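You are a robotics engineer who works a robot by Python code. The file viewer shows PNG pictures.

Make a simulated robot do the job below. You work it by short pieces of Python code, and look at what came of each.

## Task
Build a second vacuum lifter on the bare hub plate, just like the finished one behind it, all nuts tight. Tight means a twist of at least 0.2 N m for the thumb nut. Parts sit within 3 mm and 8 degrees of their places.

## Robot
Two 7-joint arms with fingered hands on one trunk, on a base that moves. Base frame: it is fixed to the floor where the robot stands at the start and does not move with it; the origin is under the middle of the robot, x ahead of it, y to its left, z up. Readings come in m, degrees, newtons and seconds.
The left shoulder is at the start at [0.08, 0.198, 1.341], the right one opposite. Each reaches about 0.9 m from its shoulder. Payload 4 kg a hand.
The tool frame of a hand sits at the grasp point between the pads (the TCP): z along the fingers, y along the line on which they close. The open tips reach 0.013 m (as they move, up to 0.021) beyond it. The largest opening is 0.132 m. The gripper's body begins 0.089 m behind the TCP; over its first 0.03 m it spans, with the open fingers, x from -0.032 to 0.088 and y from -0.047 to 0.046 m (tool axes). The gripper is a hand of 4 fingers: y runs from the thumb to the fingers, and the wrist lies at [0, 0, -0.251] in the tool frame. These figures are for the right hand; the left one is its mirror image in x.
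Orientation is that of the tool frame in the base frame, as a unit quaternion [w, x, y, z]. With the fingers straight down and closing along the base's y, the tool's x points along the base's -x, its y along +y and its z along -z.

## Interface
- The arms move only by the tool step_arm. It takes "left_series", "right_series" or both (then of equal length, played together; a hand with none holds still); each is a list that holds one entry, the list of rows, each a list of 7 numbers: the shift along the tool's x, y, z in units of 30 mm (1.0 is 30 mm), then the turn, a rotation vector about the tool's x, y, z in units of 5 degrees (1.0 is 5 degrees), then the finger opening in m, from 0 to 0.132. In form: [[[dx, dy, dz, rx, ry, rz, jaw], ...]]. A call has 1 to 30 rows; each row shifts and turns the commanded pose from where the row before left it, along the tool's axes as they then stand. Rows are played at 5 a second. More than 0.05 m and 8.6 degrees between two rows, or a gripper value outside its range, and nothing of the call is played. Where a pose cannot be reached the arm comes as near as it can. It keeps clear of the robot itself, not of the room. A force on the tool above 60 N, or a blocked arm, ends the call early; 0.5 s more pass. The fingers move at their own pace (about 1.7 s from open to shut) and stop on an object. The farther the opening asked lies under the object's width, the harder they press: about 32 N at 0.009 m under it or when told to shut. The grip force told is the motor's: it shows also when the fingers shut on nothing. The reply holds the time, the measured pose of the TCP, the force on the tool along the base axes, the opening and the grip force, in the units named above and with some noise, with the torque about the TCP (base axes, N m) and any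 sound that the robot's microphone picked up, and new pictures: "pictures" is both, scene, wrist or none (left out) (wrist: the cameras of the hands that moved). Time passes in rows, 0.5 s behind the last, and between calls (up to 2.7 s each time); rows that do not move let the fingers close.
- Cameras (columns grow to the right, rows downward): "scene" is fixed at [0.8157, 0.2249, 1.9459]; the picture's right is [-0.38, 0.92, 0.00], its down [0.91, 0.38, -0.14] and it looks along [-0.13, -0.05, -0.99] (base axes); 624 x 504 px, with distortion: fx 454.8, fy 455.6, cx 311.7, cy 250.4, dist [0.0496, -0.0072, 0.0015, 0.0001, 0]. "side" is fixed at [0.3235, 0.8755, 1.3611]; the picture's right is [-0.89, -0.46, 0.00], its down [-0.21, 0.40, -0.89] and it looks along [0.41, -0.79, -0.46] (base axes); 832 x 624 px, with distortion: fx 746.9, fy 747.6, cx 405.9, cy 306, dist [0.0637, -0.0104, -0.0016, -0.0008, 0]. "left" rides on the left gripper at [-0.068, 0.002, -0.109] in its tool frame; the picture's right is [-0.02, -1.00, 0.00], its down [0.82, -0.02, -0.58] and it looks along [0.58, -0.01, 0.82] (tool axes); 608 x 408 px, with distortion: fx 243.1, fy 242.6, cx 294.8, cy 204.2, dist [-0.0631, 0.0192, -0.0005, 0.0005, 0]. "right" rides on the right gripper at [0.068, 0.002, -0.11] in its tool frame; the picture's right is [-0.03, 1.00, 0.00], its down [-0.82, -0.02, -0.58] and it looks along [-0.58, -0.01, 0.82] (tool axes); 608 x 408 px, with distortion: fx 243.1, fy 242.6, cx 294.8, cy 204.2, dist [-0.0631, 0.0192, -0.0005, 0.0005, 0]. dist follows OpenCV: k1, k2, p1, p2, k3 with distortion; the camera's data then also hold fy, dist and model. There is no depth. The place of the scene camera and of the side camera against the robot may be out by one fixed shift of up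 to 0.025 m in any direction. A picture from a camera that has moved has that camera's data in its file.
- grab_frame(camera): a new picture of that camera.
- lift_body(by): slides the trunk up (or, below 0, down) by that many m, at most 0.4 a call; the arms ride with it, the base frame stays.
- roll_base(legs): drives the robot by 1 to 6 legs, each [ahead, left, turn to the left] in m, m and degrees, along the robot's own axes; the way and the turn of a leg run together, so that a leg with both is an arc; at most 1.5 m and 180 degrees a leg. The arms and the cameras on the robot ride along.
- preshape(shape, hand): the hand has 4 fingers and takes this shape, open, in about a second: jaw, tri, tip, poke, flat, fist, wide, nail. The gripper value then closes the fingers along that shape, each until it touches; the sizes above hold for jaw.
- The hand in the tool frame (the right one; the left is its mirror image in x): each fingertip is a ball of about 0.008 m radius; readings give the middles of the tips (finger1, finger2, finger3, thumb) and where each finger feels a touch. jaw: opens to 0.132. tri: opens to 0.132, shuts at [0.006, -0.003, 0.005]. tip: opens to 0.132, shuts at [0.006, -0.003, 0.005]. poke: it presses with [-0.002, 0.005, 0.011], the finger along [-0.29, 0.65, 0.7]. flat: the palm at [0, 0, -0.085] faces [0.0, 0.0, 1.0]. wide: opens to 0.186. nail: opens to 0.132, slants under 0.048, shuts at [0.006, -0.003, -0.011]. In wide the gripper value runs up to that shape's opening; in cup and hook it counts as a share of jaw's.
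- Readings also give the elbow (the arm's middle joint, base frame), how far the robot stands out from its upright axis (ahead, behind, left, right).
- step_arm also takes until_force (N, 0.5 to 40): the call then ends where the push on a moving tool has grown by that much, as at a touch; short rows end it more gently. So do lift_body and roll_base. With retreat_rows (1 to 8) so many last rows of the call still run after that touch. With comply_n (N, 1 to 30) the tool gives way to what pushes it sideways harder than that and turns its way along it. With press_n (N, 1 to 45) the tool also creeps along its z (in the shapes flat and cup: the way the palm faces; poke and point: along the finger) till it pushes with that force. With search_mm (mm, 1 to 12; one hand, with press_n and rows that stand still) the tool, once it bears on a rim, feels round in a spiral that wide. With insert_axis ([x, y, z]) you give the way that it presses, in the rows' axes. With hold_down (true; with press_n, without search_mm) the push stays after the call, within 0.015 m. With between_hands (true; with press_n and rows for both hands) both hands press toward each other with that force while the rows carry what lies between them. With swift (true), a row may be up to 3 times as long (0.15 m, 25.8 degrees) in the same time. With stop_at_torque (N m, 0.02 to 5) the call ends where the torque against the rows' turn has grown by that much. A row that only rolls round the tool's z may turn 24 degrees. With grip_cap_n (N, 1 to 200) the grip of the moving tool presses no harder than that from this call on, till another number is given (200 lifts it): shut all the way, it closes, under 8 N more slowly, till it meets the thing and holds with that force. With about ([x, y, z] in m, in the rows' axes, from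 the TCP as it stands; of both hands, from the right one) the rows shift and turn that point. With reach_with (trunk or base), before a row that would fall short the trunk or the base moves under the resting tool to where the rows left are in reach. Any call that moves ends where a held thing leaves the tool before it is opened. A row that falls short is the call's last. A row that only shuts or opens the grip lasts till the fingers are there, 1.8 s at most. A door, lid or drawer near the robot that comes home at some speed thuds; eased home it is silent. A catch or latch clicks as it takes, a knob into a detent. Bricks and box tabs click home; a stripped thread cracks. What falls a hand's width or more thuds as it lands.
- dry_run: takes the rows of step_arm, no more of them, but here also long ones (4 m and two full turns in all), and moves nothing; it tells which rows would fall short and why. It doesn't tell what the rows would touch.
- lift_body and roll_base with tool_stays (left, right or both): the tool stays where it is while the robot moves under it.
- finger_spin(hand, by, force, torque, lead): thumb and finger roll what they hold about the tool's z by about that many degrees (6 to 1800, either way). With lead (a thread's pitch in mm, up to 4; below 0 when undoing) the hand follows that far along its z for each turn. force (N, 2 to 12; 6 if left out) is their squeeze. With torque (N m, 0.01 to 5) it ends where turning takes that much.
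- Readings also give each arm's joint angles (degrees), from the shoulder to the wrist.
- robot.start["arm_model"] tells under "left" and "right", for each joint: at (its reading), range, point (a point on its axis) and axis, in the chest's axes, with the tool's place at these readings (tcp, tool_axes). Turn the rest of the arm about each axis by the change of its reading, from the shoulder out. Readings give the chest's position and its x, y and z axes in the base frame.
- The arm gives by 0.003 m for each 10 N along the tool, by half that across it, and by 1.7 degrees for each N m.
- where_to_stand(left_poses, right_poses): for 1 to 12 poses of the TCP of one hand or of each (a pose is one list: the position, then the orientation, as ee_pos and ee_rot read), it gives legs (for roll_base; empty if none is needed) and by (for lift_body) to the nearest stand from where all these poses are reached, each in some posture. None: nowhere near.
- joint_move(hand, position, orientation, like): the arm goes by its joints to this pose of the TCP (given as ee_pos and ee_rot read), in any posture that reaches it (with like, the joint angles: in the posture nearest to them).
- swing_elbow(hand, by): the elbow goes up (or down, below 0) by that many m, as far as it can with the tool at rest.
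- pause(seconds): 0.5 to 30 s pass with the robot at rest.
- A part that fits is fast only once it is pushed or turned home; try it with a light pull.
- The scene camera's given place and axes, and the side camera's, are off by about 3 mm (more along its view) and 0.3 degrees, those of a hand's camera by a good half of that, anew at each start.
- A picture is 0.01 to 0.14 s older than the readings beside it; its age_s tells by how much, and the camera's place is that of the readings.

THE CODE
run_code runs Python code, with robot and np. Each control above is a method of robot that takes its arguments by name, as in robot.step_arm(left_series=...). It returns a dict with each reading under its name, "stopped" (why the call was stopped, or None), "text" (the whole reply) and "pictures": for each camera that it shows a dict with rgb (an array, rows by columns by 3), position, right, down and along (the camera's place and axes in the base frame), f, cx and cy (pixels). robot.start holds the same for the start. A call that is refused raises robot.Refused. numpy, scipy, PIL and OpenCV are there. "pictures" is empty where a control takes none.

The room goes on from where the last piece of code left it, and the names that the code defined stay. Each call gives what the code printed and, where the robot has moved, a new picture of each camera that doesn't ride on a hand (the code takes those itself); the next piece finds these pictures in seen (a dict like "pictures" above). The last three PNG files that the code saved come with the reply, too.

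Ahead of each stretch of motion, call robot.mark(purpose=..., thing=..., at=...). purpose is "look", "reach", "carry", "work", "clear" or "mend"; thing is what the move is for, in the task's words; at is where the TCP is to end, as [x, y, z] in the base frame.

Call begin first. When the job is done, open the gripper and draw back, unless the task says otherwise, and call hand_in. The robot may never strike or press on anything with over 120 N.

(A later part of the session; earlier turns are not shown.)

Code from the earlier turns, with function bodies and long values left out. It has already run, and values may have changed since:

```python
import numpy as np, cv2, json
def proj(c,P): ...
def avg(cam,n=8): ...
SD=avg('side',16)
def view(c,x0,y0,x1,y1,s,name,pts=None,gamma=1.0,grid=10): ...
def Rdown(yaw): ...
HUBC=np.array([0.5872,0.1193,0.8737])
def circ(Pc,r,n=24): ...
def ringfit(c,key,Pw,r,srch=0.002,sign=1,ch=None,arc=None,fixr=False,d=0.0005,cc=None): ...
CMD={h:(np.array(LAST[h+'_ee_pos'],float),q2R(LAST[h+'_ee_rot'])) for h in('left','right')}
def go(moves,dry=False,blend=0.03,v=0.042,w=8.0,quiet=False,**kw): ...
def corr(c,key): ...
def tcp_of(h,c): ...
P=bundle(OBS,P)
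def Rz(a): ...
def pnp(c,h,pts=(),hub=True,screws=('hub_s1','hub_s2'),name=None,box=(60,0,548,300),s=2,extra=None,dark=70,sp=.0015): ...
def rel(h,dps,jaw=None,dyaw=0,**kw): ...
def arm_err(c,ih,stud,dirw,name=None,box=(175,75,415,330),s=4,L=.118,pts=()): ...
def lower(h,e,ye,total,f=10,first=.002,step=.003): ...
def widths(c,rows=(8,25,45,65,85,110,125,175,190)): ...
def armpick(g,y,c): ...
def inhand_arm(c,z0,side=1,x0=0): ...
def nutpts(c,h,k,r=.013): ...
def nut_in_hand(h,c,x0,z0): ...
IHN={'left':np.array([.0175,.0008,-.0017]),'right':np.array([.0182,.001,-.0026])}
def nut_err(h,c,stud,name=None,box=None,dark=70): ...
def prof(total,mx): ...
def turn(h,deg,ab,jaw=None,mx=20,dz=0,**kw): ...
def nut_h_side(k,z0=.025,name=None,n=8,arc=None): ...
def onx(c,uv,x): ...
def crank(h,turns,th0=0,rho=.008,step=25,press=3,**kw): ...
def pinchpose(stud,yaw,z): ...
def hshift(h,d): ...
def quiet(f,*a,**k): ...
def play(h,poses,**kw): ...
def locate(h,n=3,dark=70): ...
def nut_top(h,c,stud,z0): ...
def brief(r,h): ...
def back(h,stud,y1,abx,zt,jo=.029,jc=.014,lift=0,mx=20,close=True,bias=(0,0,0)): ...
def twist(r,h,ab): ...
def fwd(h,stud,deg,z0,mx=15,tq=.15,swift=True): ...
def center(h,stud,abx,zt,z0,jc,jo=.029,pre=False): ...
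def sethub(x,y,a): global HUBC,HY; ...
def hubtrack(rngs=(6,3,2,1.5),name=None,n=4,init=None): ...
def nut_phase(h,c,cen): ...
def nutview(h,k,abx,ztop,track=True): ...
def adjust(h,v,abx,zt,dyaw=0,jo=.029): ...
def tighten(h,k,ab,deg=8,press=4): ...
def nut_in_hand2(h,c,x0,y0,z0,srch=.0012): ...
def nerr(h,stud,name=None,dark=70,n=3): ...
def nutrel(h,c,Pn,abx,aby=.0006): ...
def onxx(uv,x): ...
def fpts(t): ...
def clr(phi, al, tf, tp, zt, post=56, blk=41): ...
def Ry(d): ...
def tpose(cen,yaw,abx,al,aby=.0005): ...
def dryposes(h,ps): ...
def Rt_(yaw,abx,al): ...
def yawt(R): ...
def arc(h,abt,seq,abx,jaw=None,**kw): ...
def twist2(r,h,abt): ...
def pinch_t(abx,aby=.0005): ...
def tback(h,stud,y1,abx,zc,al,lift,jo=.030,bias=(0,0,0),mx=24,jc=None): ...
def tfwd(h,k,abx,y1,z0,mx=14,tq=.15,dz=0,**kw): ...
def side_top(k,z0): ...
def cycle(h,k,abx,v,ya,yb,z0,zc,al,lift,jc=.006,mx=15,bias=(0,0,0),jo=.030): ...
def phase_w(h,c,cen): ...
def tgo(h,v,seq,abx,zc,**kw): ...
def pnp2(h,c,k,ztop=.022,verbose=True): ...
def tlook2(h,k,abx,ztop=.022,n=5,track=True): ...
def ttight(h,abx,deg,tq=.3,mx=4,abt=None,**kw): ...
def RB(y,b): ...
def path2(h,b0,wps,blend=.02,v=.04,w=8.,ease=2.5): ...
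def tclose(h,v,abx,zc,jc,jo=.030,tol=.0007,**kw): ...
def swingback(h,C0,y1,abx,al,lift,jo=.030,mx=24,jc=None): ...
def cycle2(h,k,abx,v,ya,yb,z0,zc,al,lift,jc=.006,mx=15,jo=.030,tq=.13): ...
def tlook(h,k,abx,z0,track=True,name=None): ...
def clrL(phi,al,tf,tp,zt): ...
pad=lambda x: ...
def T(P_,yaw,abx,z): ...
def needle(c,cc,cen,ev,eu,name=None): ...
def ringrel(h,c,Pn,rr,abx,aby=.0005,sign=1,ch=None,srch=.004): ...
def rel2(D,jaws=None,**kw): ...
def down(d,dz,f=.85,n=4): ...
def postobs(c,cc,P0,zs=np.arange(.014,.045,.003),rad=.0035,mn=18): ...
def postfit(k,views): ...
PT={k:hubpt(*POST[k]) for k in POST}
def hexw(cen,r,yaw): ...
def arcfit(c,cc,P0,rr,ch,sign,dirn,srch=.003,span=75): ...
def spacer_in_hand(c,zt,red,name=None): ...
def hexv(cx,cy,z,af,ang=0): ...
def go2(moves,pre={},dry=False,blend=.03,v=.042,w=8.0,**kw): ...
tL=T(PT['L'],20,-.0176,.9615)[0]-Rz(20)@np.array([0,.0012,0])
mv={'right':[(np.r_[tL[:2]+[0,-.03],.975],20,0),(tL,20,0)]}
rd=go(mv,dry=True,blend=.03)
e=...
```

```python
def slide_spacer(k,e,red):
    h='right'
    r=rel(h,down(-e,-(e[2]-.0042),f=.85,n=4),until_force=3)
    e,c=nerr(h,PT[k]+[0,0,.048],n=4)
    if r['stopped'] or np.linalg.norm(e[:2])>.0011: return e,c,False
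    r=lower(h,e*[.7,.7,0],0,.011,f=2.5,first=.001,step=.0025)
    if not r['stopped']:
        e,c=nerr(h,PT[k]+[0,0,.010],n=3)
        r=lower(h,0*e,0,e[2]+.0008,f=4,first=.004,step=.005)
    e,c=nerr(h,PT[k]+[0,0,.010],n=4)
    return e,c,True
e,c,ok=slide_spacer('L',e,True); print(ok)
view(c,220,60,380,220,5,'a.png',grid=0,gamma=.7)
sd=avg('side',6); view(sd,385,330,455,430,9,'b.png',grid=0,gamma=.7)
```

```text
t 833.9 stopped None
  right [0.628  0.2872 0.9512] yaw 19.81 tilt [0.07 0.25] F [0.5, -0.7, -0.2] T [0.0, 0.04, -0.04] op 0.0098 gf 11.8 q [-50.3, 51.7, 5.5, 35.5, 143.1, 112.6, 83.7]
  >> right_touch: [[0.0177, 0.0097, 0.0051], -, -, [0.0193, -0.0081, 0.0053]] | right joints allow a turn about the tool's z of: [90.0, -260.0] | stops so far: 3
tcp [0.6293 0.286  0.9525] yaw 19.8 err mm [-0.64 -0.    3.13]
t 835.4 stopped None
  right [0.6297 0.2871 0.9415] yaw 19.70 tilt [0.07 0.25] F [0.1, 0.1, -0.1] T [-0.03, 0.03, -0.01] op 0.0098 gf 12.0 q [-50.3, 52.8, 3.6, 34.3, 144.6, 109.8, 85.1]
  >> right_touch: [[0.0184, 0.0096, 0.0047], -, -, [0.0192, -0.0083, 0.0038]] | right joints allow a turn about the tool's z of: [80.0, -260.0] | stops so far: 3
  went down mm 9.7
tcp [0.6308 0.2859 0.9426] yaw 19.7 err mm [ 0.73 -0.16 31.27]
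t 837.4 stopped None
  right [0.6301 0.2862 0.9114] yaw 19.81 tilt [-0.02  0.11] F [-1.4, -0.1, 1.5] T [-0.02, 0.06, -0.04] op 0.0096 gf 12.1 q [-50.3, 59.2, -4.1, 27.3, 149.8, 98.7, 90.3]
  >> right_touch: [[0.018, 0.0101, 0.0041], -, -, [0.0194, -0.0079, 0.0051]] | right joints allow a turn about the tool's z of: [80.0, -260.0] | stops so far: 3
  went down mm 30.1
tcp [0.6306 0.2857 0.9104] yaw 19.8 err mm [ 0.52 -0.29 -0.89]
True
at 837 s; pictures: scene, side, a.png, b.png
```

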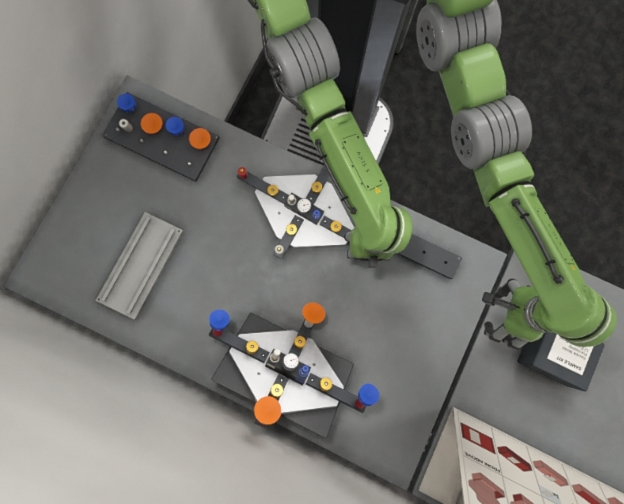

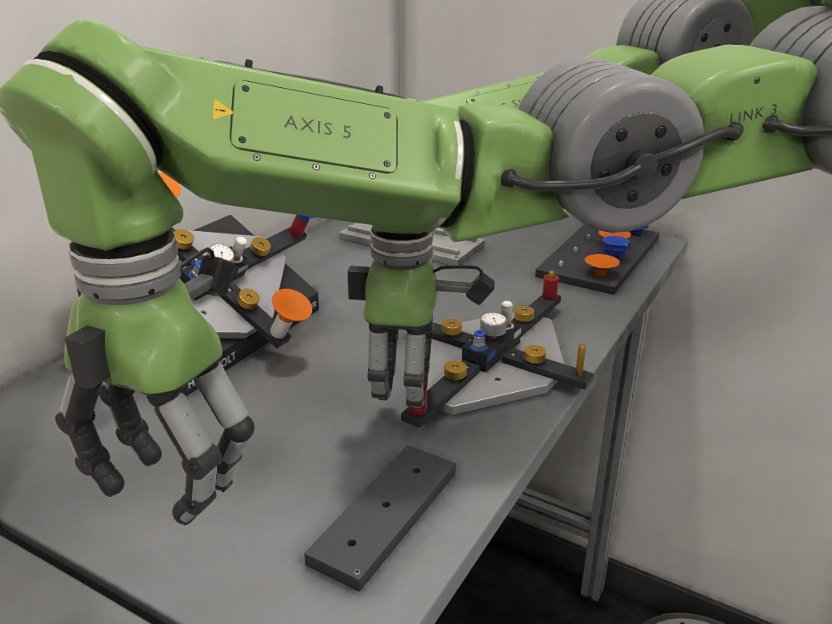

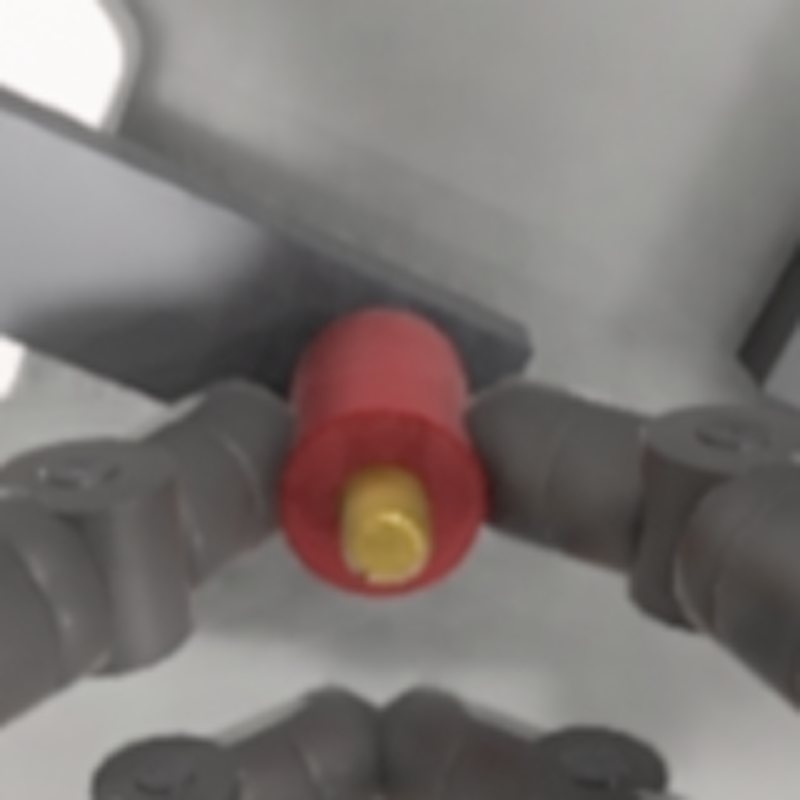

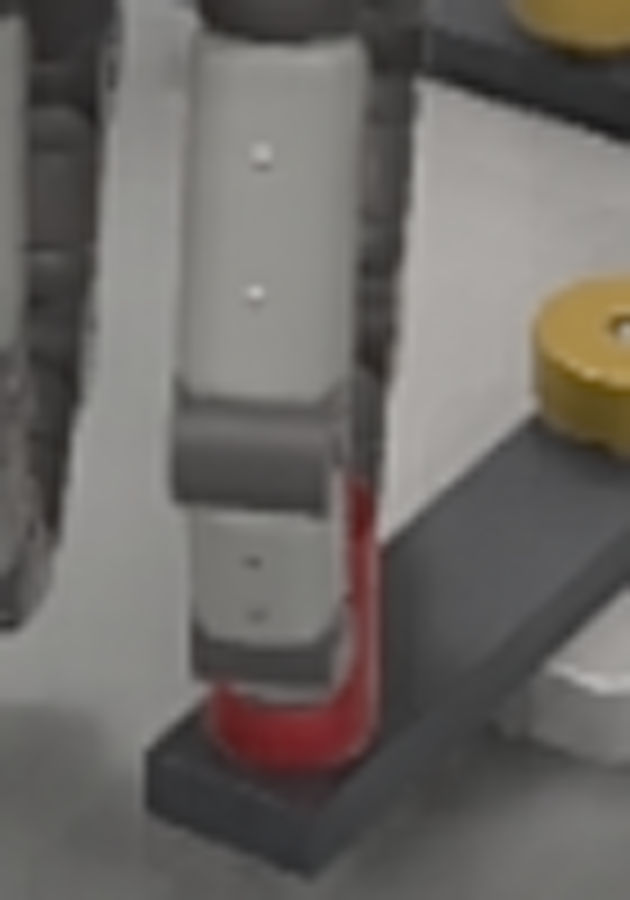

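```python
robot.mark(purpose='clear',thing='second red spacer',at=[0.630,0.286,0.958])
h='right'
r=rel(h,[[0,0,.0004],[0,0,0],[0,0,0]],jaw=.029)
c=avg(h,3); quiet(pnp,c,h); s_,r_,q=ringfit(c,'right',PT['L']+[0,0,.040],.010,.002,sign=1,ch=(-1,.5,.5)); print('spacer top',np.round((s_-PT['L'])*1000,2),r_,q); SPT={'L':s_}
robot.mark(purpose='reach',thing='second white spacer',at=[0.589,-0.349,0.902])
pR=CMD[h][0]; t2=T(P['w2'],0,-.0183,.926)[0]+[.002,0,0]
mv={h:[(np.r_[pR[:2],.962],20,.029),(np.array([.625,-.10,.96]),8,.028),(np.r_[t2[:2],.953],0,.028),(t2,0,.028)]}
pre={h:[.004,.009]}
rd=go2(mv,pre,dry=True,blend=.025)
if 'every row is in reach' in rd['text'] and r['right_opening']>.024:
    r=go2(mv,pre,blend=.025)
    c=avg('right',5); d=ringrel('right',c,P['w2'],.0042,-.0183,aby=.001); d_=ringrel('right',c,P['w2'],.010,-.0183,aby=.001,sign=-1)
    view(c,200,40,400,240,4,'c.png',grid=0,gamma=.7)
```

```text
t 839.6 stopped None
  right [0.6301 0.2859 0.9096] yaw 19.81 tilt [-0.02  0.11] F [-0.6, 0.0, 0.1] T [-0.02, 0.01, 0.0] op 0.0301 gf 0.1 q [-50.4, 57.9, -3.3, 28.5, 149.3, 99.7, 89.9]
  >> left_mean force: [0.09, 0.03, -0.09] | right_mean force: [-0.1, -0.13, 0.13] | right joints allow a turn about the tool's z of: [80.0, -270.0] | stops so far: 3
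spacer top [ 0.31 -0.29 40.  ] 0.01007174099684129 3.9249773025512695
21 rows: every row is in reach
right fingertips at the last pose, as now bent (base frame): [[0.572, -0.327, 0.919], [0.608, -0.328, 0.92], [0.608, -0.372, 0.92], [0.571, -0.372, 0.919]]
t 844.9 stopped None
  right [ 0.5889 -0.3496  0.925 ] yaw -0.23 tilt [ 0.23 -0.12] F [-0.4, 0.5, 0.4] T [-0.02, 0.0, 0.01] op 0.0291 gf 0.1 q [26.7, -14.3, 48.6, 74.4, 126.8, 139.0, 10.3]
  >> right joints allow a turn about the tool's z of: [180.0, -200.0] | stops so far: 3
  err mm [-2.6 -0.6 -1. ] rows 21
right at [ 0.5707 -0.3461  0.9046] from pinch mm [  0.51   1.57 -19.54] hand [0.5 1.6] r 4.22 q 5.5
right at [ 0.5706 -0.3461  0.9046] from pinch mm [  0.42   1.55 -19.54] hand [0.4 1.6] r 10.03 q 5.2
at 845 s; pictures: scene, side, c.png
```

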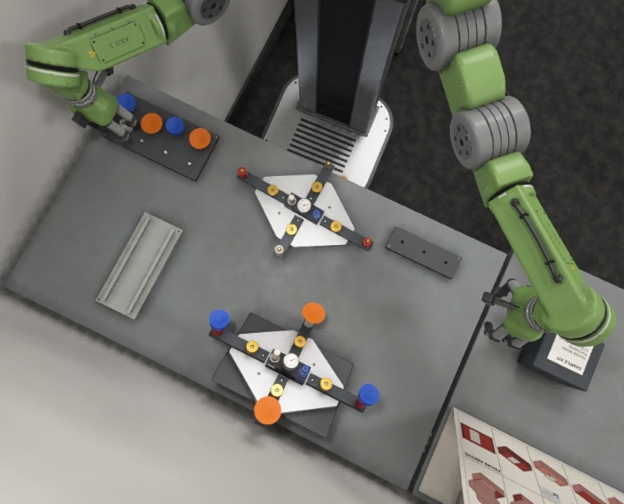

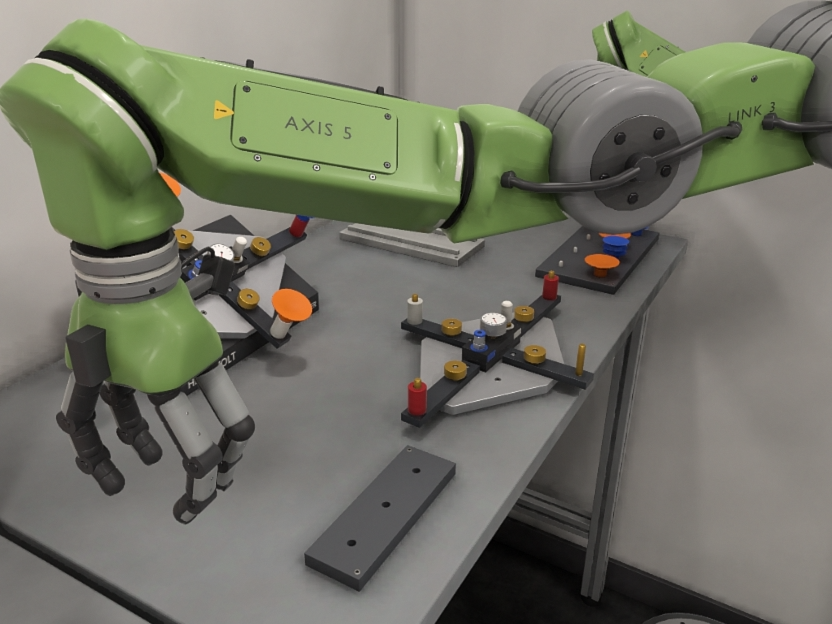

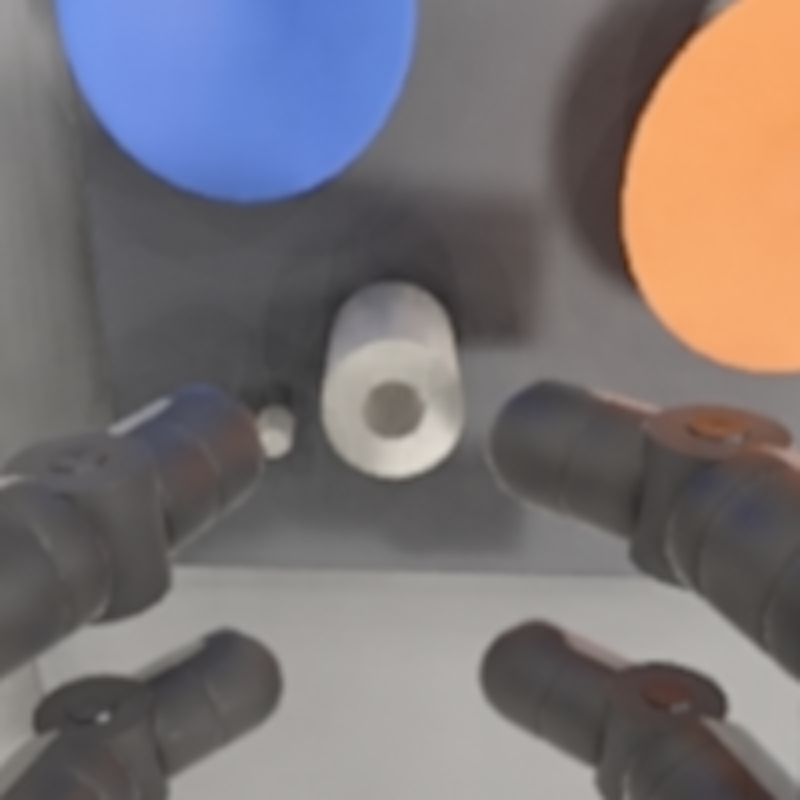

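```python
dd=(d+d_)/2
r=rel(h,down(dd,dd[2]-.0022,f=.7,n=4),until_force=4)
c=avg('right',4); d=ringrel('right',c,P['w2']+[0,.003,0],.0042,-.0183,aby=.001); d_=ringrel('right',c,P['w2']+[0,.003,0],.010,-.0183,aby=.001,sign=-1)
dd=(d+d_)/2
if not r['stopped'] and np.linalg.norm(dd[:2])<.0014:
    r=rel(h,[[dd[0]*.6,dd[1]*.6,0]]+[[0,0,0]]*4,jaw=[.026,0,0,0,0])
    c=avg('right',4); a,b=spacer_in_hand(c,.0025,False,'b.png'); print(r['right_fingertips'])
else: view(c,220,60,380,220,5,'c.png',grid=0,gamma=.7)
```

```text
t 846.3 stopped None
  right [ 0.5898 -0.3486  0.9027] yaw -0.23 tilt [ 0.23 -0.  ] F [-0.1, -0.2, -0.6] T [0.01, -0.01, 0.04] op 0.0291 gf 0.1 q [26.4, -12.8, 44.2, 74.6, 130.3, 134.1, 14.1]
  >> right joints allow a turn about the tool's z of: [160.0, -200.0] | stops so far: 3
right at [ 0.5707 -0.3478  0.9046] from pinch mm [-1.56 -0.26  1.74] hand [-1.6 -0.3] r 4.21 q 5.4
right at [ 0.5707 -0.3478  0.9046] from pinch mm [-1.55 -0.25  1.74] hand [-1.6 -0.2] r 9.90 q 5.8
at 846 s; pictures: scene, side, c.png
```

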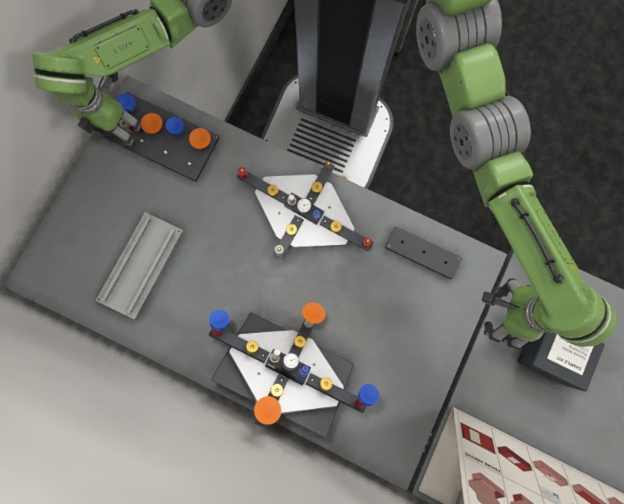

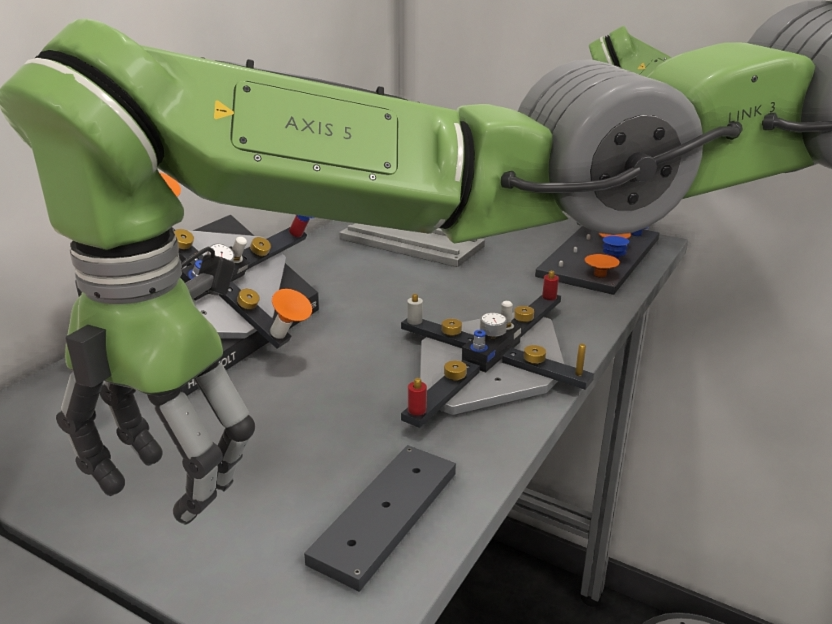

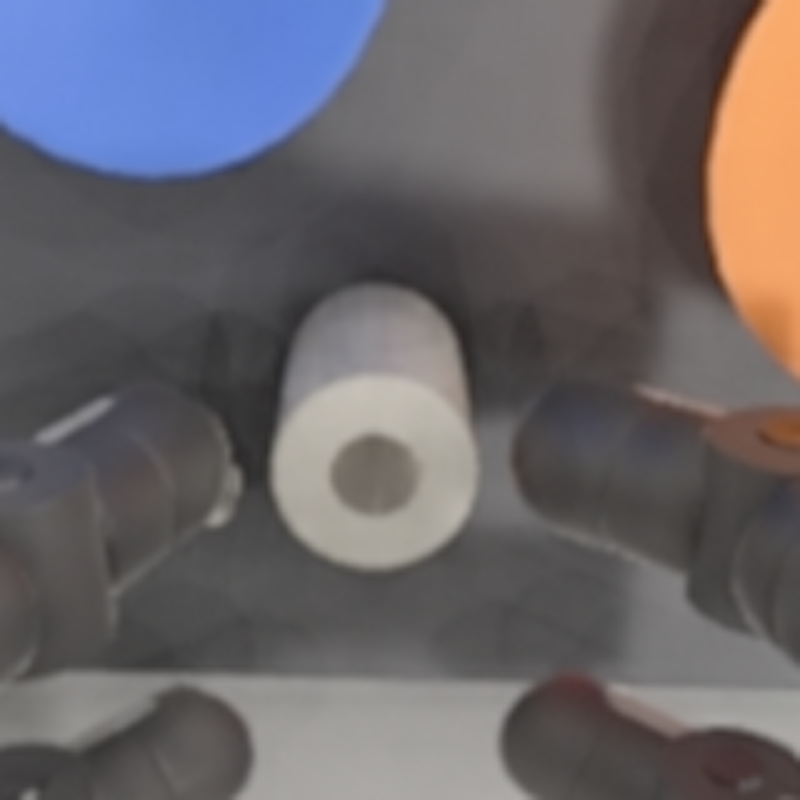

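```python
r=rel(h,[[dd[0]*.5,dd[1]*.4,-.0002],[dd[0]*.25,dd[1]*.2,0]]+[[0,0,0]]*4,jaw=[.028,.026,0,0,0,0])
c=avg('right',4); a,b=spacer_in_hand(c,.002,False,'b.png'); print(r['right_fingertips'])
IHN['right']=b.copy()
yN=70
tN=T(PT['N'],yN,a[0],.960)[0]-Rz(yN)@np.array([0,.0012,0]); print(tN)
pR=CMD[h][0]
mv={h:[(np.r_[pR[:2],.962],0,0),(np.array([.535,-.06,.97]),45,0),(np.r_[tN[:2]+[0,-.02],.968],yN,0),(tN,yN,0)]}
pre={h:[.002,.005]}
rd=go2(mv,pre,dry=True,blend=.03)
```

```text
t 848.5 stopped None
  right [ 0.5898 -0.3492  0.9024] yaw -0.23 tilt [ 0.23 -0.12] F [-0.5, 0.6, -0.5] T [0.0, -0.02, 0.01] op 0.0091 gf 12.2 q [26.5, -13.0, 44.2, 74.8, 130.4, 134.1, 14.1]
  >> left_mean force: [-0.34, 0.03, -0.17] | right_mean force: [0.23, 0.06, 0.4] | right_touch: [[0.0179, 0.0099, 0.0047], -, -, [0.0177, -0.0086, 0.004]] | right joints allow a turn about the tool's z of: [170.0, -200.0] | stops so far: 3
top [-18.4    0.11   2.  ] 4.24 4.5 bottom [-18.36   0.09 -28.  ] 4.4
[[0.0177, 0.0153, 0.0054], [-0.018, 0.005, 0.0041], [-0.0183, -0.0059, 0.0035], [0.0199, -0.0148, 0.0049]]
[0.488  0.1482 0.96  ]
18 rows: every row is in reach
right fingertips at the last pose, as now bent (base frame): [[0.467, 0.136, 0.953], [0.489, 0.166, 0.954], [0.5, 0.162, 0.954], [0.495, 0.124, 0.953]]
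at 848 s; pictures: scene, side, b.png
```

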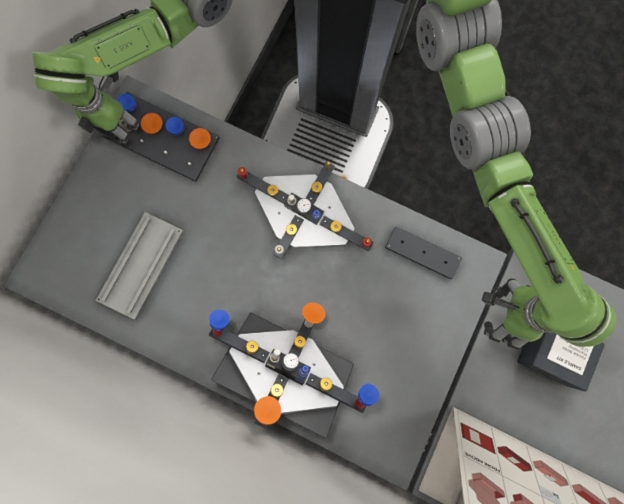

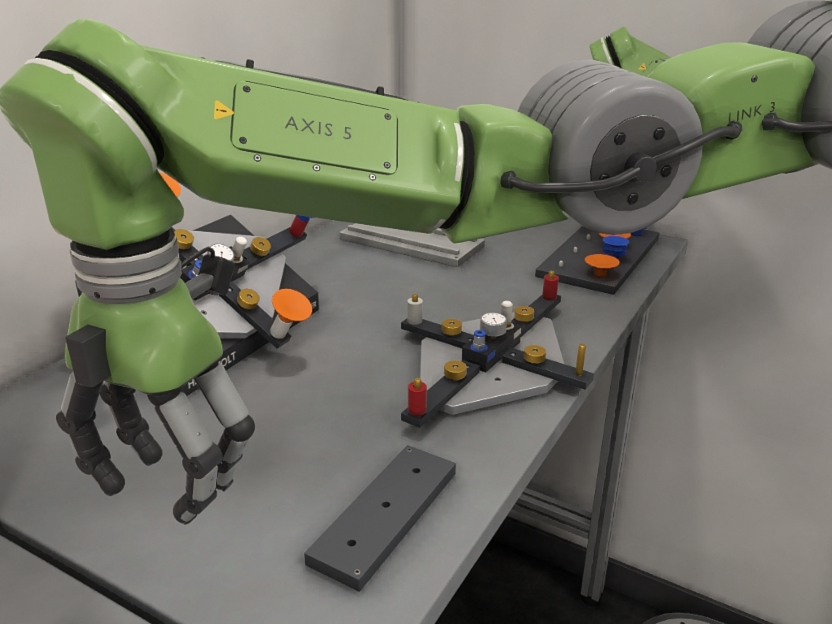

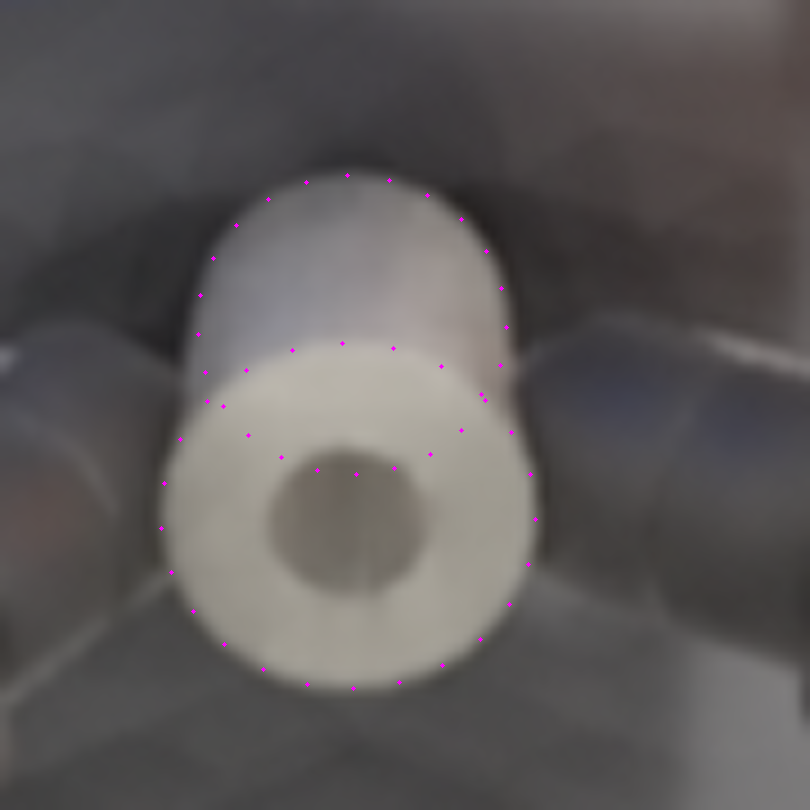

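```python
robot.mark(purpose='carry',thing='second white spacer onto the near post',at=[0.488,0.148,0.912])
tN=T(PT['N'],yN,a[0],.960)[0]
mv={h:[(np.r_[pR[:2],.952],0,0),(np.array([.615,-.20,.966]),20,0),(np.array([.575,-.02,.97]),46,0),(np.r_[tN[:2]+[.008,-.015],.968],yN,0),(tN,yN,0)]}
rd=go2(mv,pre,dry=True,blend=.04)
if 'every row is in reach' in rd['text']:
    r=go2(mv,pre,blend=.04)
    c=avg('right',5); a,b=spacer_in_hand(c,.002,False,'c.png'); IHN['right']=b.copy()
    e,c=nerr('right',PT['N']+[0,0,.048],n=5)
    view(c,200,40,400,240,5,'a.png',pts=proj(corr(c,'right'),circ(PT['N']+[0,0,.010],.004)),grid=0,gamma=.7)
    sd=avg('side',6); view(sd,545,295,615,395,9,'b.png',grid=0,gamma=.7)
```

```text
18 rows: every row is in reach
right fingertips at the last pose, as now bent (base frame): [[0.466, 0.136, 0.953], [0.488, 0.166, 0.954], [0.498, 0.163, 0.955], [0.494, 0.125, 0.953]]
t 852.6 stopped None
  right [0.4859 0.1487 0.9577] yaw 69.96 tilt [ 0.16 -0.03] F [0.2, 0.8, -0.4] T [0.0, -0.04, 0.02] op 0.0091 gf 12.4 q [-53.6, -9.4, 49.3, 72.6, 120.3, 147.3, 14.0]
  >> right_touch: [[0.0189, 0.0094, 0.0044], -, -, [0.0175, -0.0099, 0.004]] | right joints allow a turn about the tool's z of: [170.0, -200.0] | stops so far: 3
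  err mm [-1.   0.1 -2.3] rows 18
top [-17.99  -0.1    2.  ] 4.21 6.8 bottom [-18.16   0.04 -28.  ] 6.2
tcp [0.4878 0.1468 0.9595] yaw 69.9 err mm [ 0.87 -1.54  9.23]
at 853 s; pictures: scene, side, c.png, a.png, b.png
```

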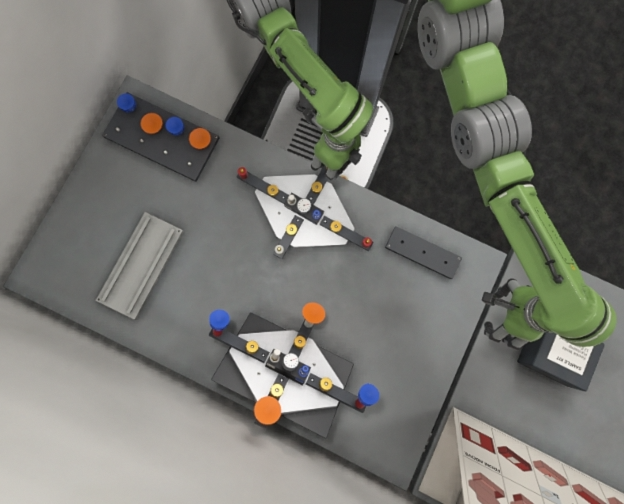

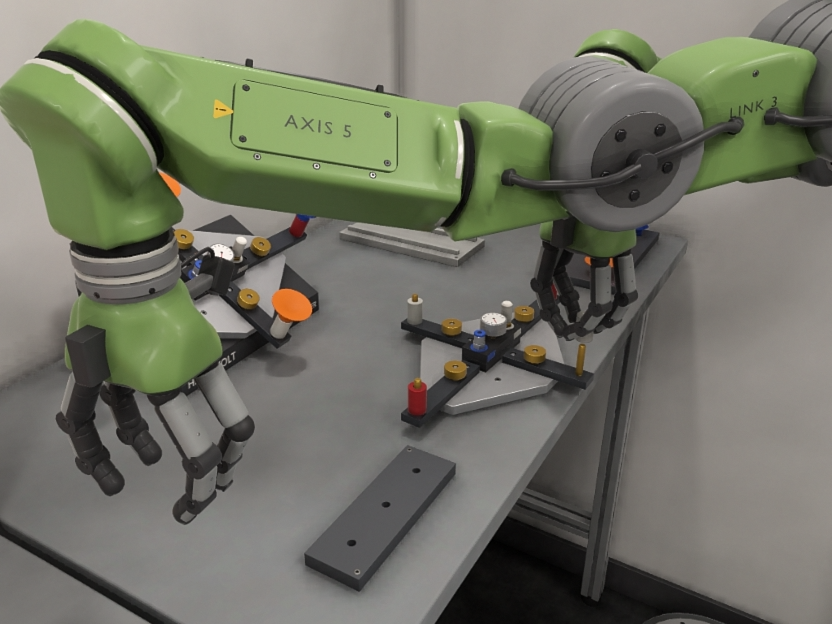

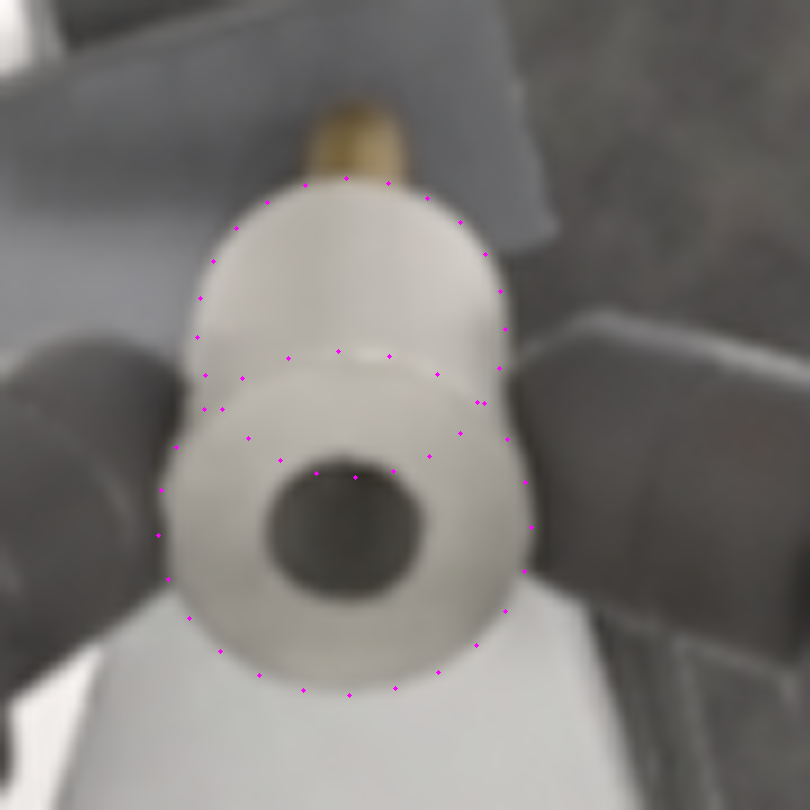

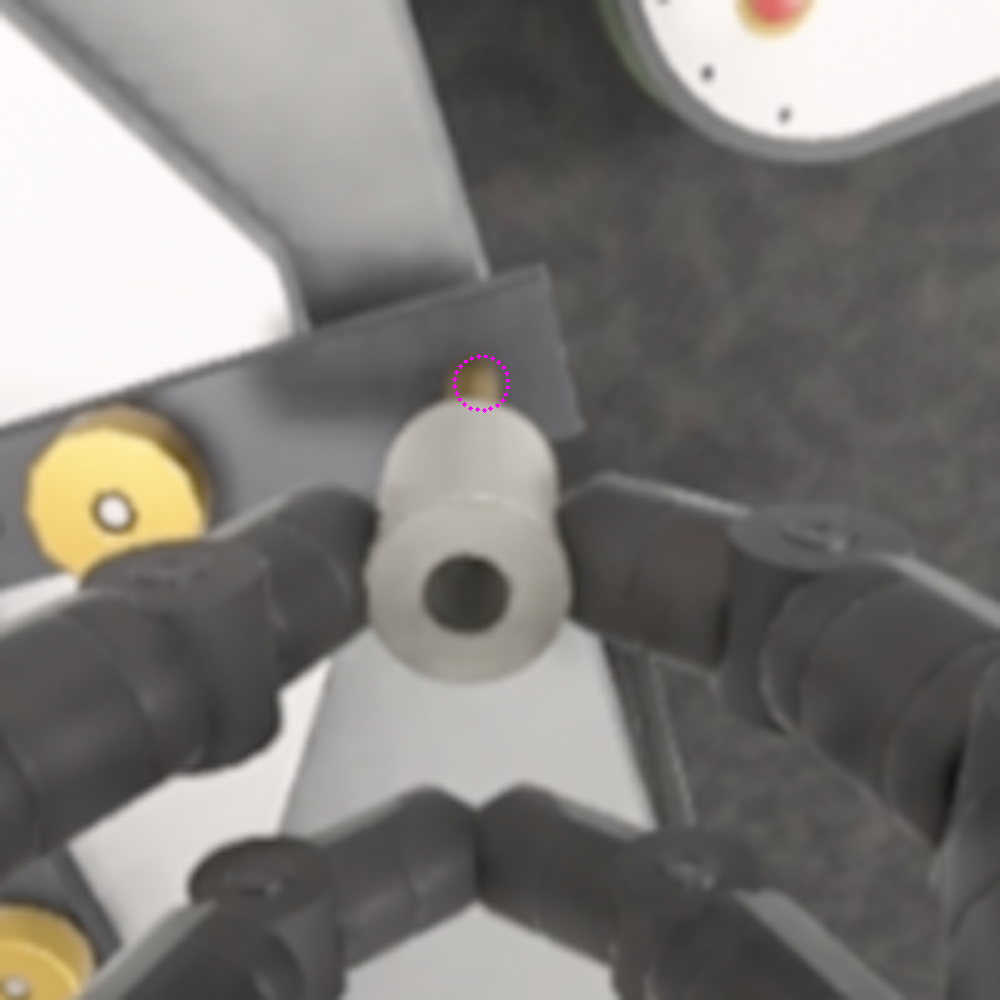

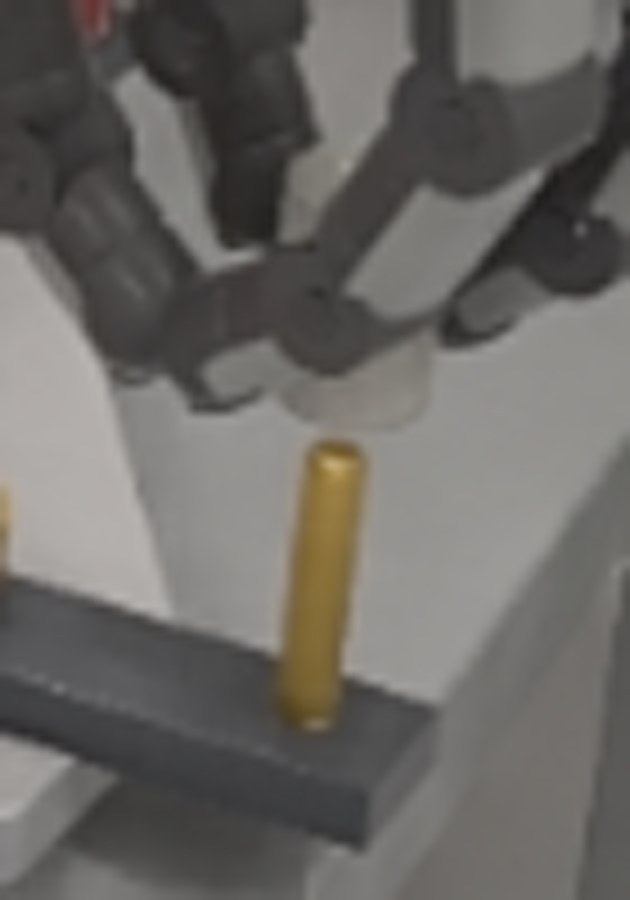

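```python
cc=corr(c,'right')
pb,q=arcfit(c,cc,PT['N']+[0,0,.010],.004,(1,0,-1),-1,180+70,.003,span=90); print('post base, hand cam',np.round((pb-PT['N'])*1000,2),q)
p,Rt=tcp_of('right',c); sb=p+Rt@Rdown(0).T@IHN['right']; print('spacer bottom',np.round((sb-PT['N'])*1000,2),'tilt',np.degrees(Rt[:2,2]))
sd=avg('side',10); cs=corr(SD,'side')
pts=np.vstack([circ(sb,.01),circ(np.r_[pb[:2],HUBC[2]+.047],.004),circ(np.r_[pb[:2],HUBC[2]+.010],.004)])
view(sd,560,320,605,385,14,'b.png',pts=proj(cs,pts),grid=0,gamma=.7)
g=sd['rgbf']
for y in (334,335,336,337,338): print(y,np.round(g[y,570:598].mean(1)).astype(int))
for y in (350,360,370):
    v=g[y,570:592,0]-g[y,570:592,2]; v=np.clip(v-np.median(v),0,None); print(y,570+(v*np.arange(22)).sum()/v.sum())
print(proj(cs,[np.r_[pb[:2],z] for z in (.885,.9,.92,.932,.937)]),proj(cs,sb))
```

```text
post base, hand cam [ 1.29  0.33 10.  ] 2.4404244422912598
spacer bottom [ 0.87 -1.54 57.23] tilt [-0.0898 -0.029 ]
334 [ 81  86  88  88  89  84  61  41  37  39  40  41  41  40  40  46  62  75  88  95  91  85  88 105 111 113 117 117]
335 [ 90  89  86  86  86  86  82  66  42  39  38  39  39  39  48  68  88  92  93  93  92  87  90 106 114 115 115 114]
336 [ 88  87  86  85  83  82  84  86  78  65  46  42  42  60  84  92  96  93  93  93  92  91  94 111 114 115 115 115]
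337 [ 86  86  85  83  83  84  85  81  76  77  80  88  86  87  89  92  96  95  95  96  95  95  99 115 115 114 114 115]
338 [ 86  83  73  58  79  88  79  76  78  80  84  88  88  89  90  93  97  96  98 100 100  98 102 116 116 115 115 115]
350 581.2668124585563
360 580.010458944643
370 578.94472546644
[[576.9931 373.2173]
 [578.3957 362.0768]
 [580.3082 346.9455]
 [581.4798 337.7098]
 [581.9735 333.8261]] [[582.2609 337.4516]]
at 853 s; pictures: b.png
```

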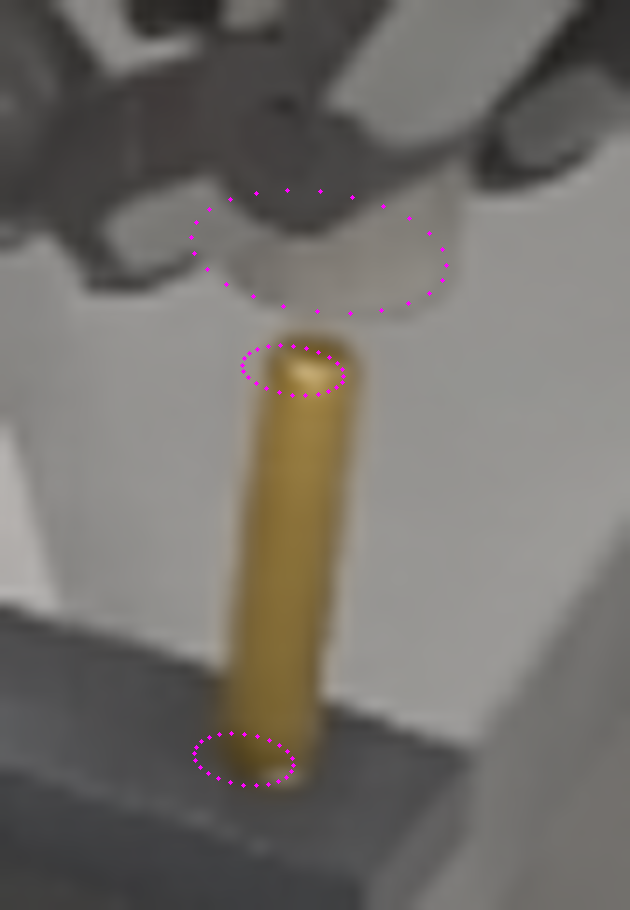

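```python
PT['N']=PT['N']+[.0011,.0002,0]
e=sb-(PT['N']+[0,0,.048]); print(e)
e,c,ok=slide_spacer('N',e,False); print(ok)
view(c,220,60,380,220,5,'a.png',grid=0,gamma=.7)
sd=avg('side',6); view(sd,545,315,615,395,9,'b.png',grid=0,gamma=.7)
```

```text
[-0.0002 -0.0017  0.0092]
t 853.7 stopped None
  right [0.4875 0.1496 0.9528] yaw 69.80 tilt [0. 0.] F [-0.4, 0.8, 0.2] T [-0.01, 0.0, -0.02] op 0.0091 gf 11.8 q [-53.5, -8.6, 47.8, 72.8, 121.5, 146.0, 15.1]
  >> right_touch: [[0.0188, 0.0086, 0.0048], -, -, [0.0181, -0.0098, 0.0051]] | right joints allow a turn about the tool's z of: [170.0, -200.0] | stops so far: 3
tcp [0.4869 0.149  0.9548] yaw 69.9 err mm [-1.18  0.46  4.54]
False
at 854 s; pictures: scene, side, a.png, b.png
```

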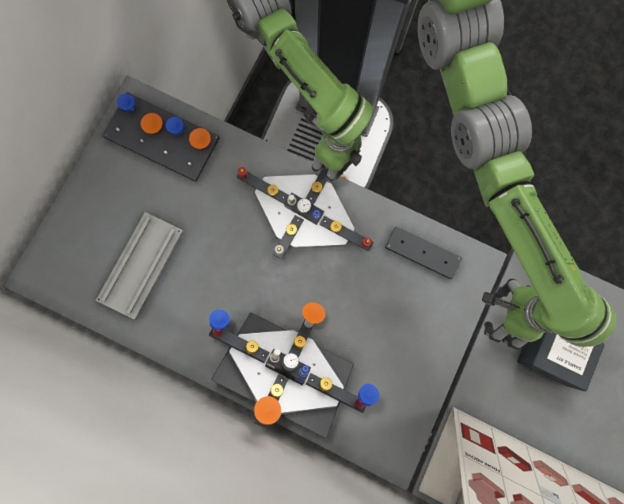

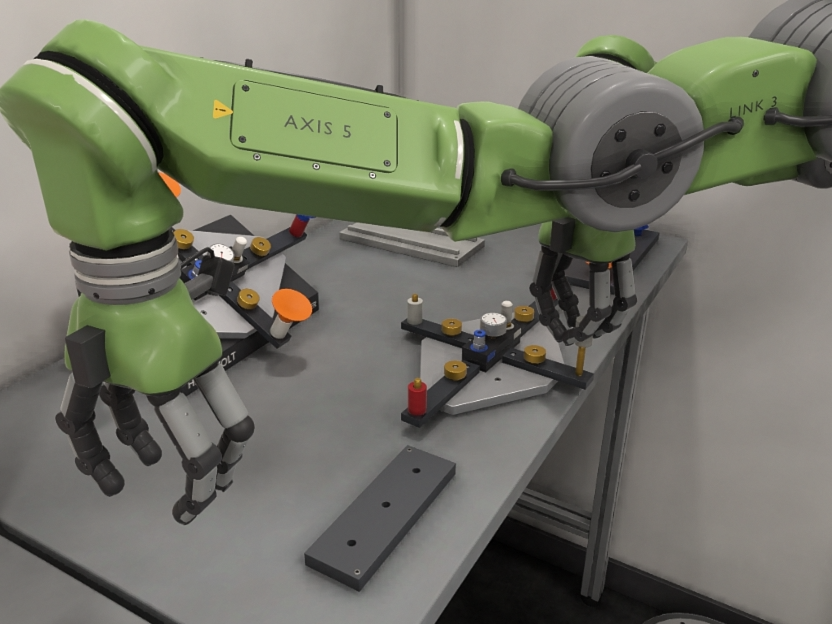

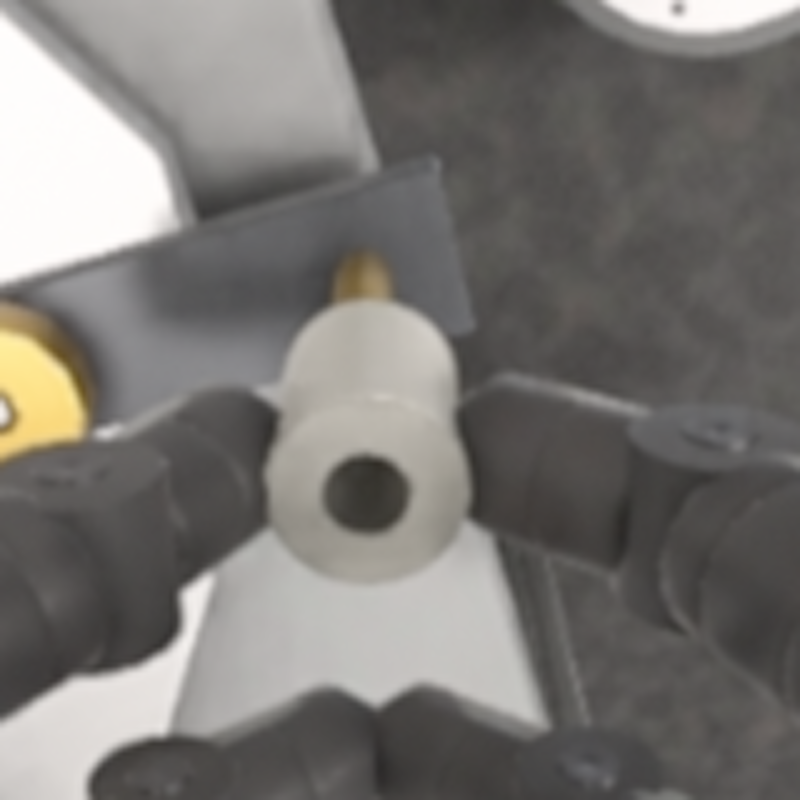

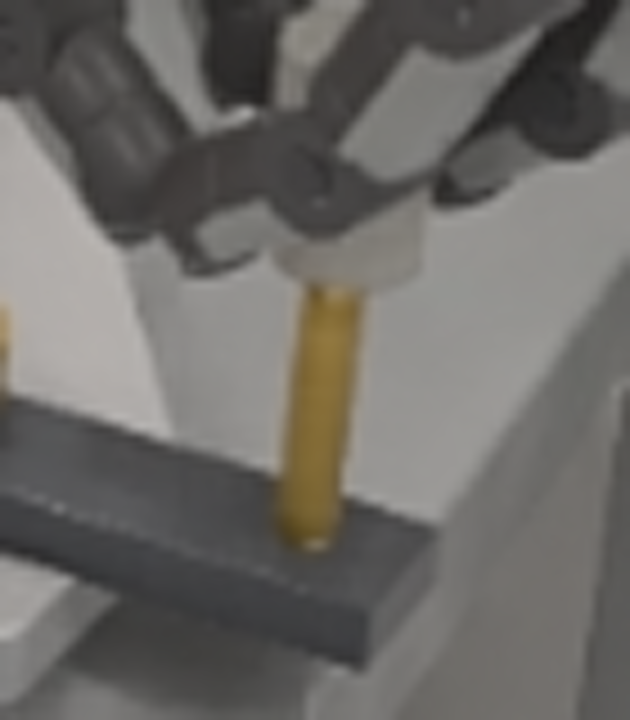

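```python
k='N'
r=lower(h,e*[.8,.8,0],0,.011,f=2.5,first=.001,step=.0025)
e,c=nerr(h,PT[k]+[0,0,.010],n=3)
if not r['stopped']:
    r=lower(h,0*e,0,e[2]+.0008,f=4,first=.004,step=.005)
    e,c=nerr(h,PT[k]+[0,0,.010],n=4)
view(c,220,60,380,220,5,'a.png',grid=0,gamma=.7)
sd=avg('side',6); view(sd,545,315,615,395,9,'b.png',grid=0,gamma=.7)
```

```text
t 855.3 stopped None
  right [0.4879 0.1487 0.9433] yaw 69.80 tilt [0. 0.] F [-0.6, 1.0, -0.3] T [0.02, 0.03, -0.02] op 0.0092 gf 12.1 q [-53.3, -8.0, 45.2, 73.5, 123.5, 143.4, 16.9]
  >> right_touch: [[0.019, 0.0092, 0.0047], -, -, [0.0179, -0.0093, 0.005]] | right joints allow a turn about the tool's z of: [170.0, -200.0] | stops so far: 3
  went down mm 9.5
tcp [0.4881 0.1474 0.9428] yaw 69.9 err mm [-0.02 -1.12 30.51]
t 857.4 stopped None
  right [0.4869 0.1491 0.9104] yaw 69.80 tilt [0. 0.] F [0.1, -1.1, 2.3] T [-0.04, -0.03, -0.01] op 0.0097 gf 11.6 q [-53.4, -6.0, 38.5, 74.3, 129.1, 135.7, 22.6]
  >> right_touch: [[0.0192, 0.009, 0.0051], -, -, [0.0178, -0.0091, 0.005]] | right joints allow a turn about the tool's z of: [150.0, -210.0] | stops so far: 3
  went down mm 32.9
tcp [0.4876 0.1481 0.9118] yaw 69.9 err mm [-0.42 -0.36 -0.58]
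at 857 s; pictures: scene, side, a.png, b.png
```

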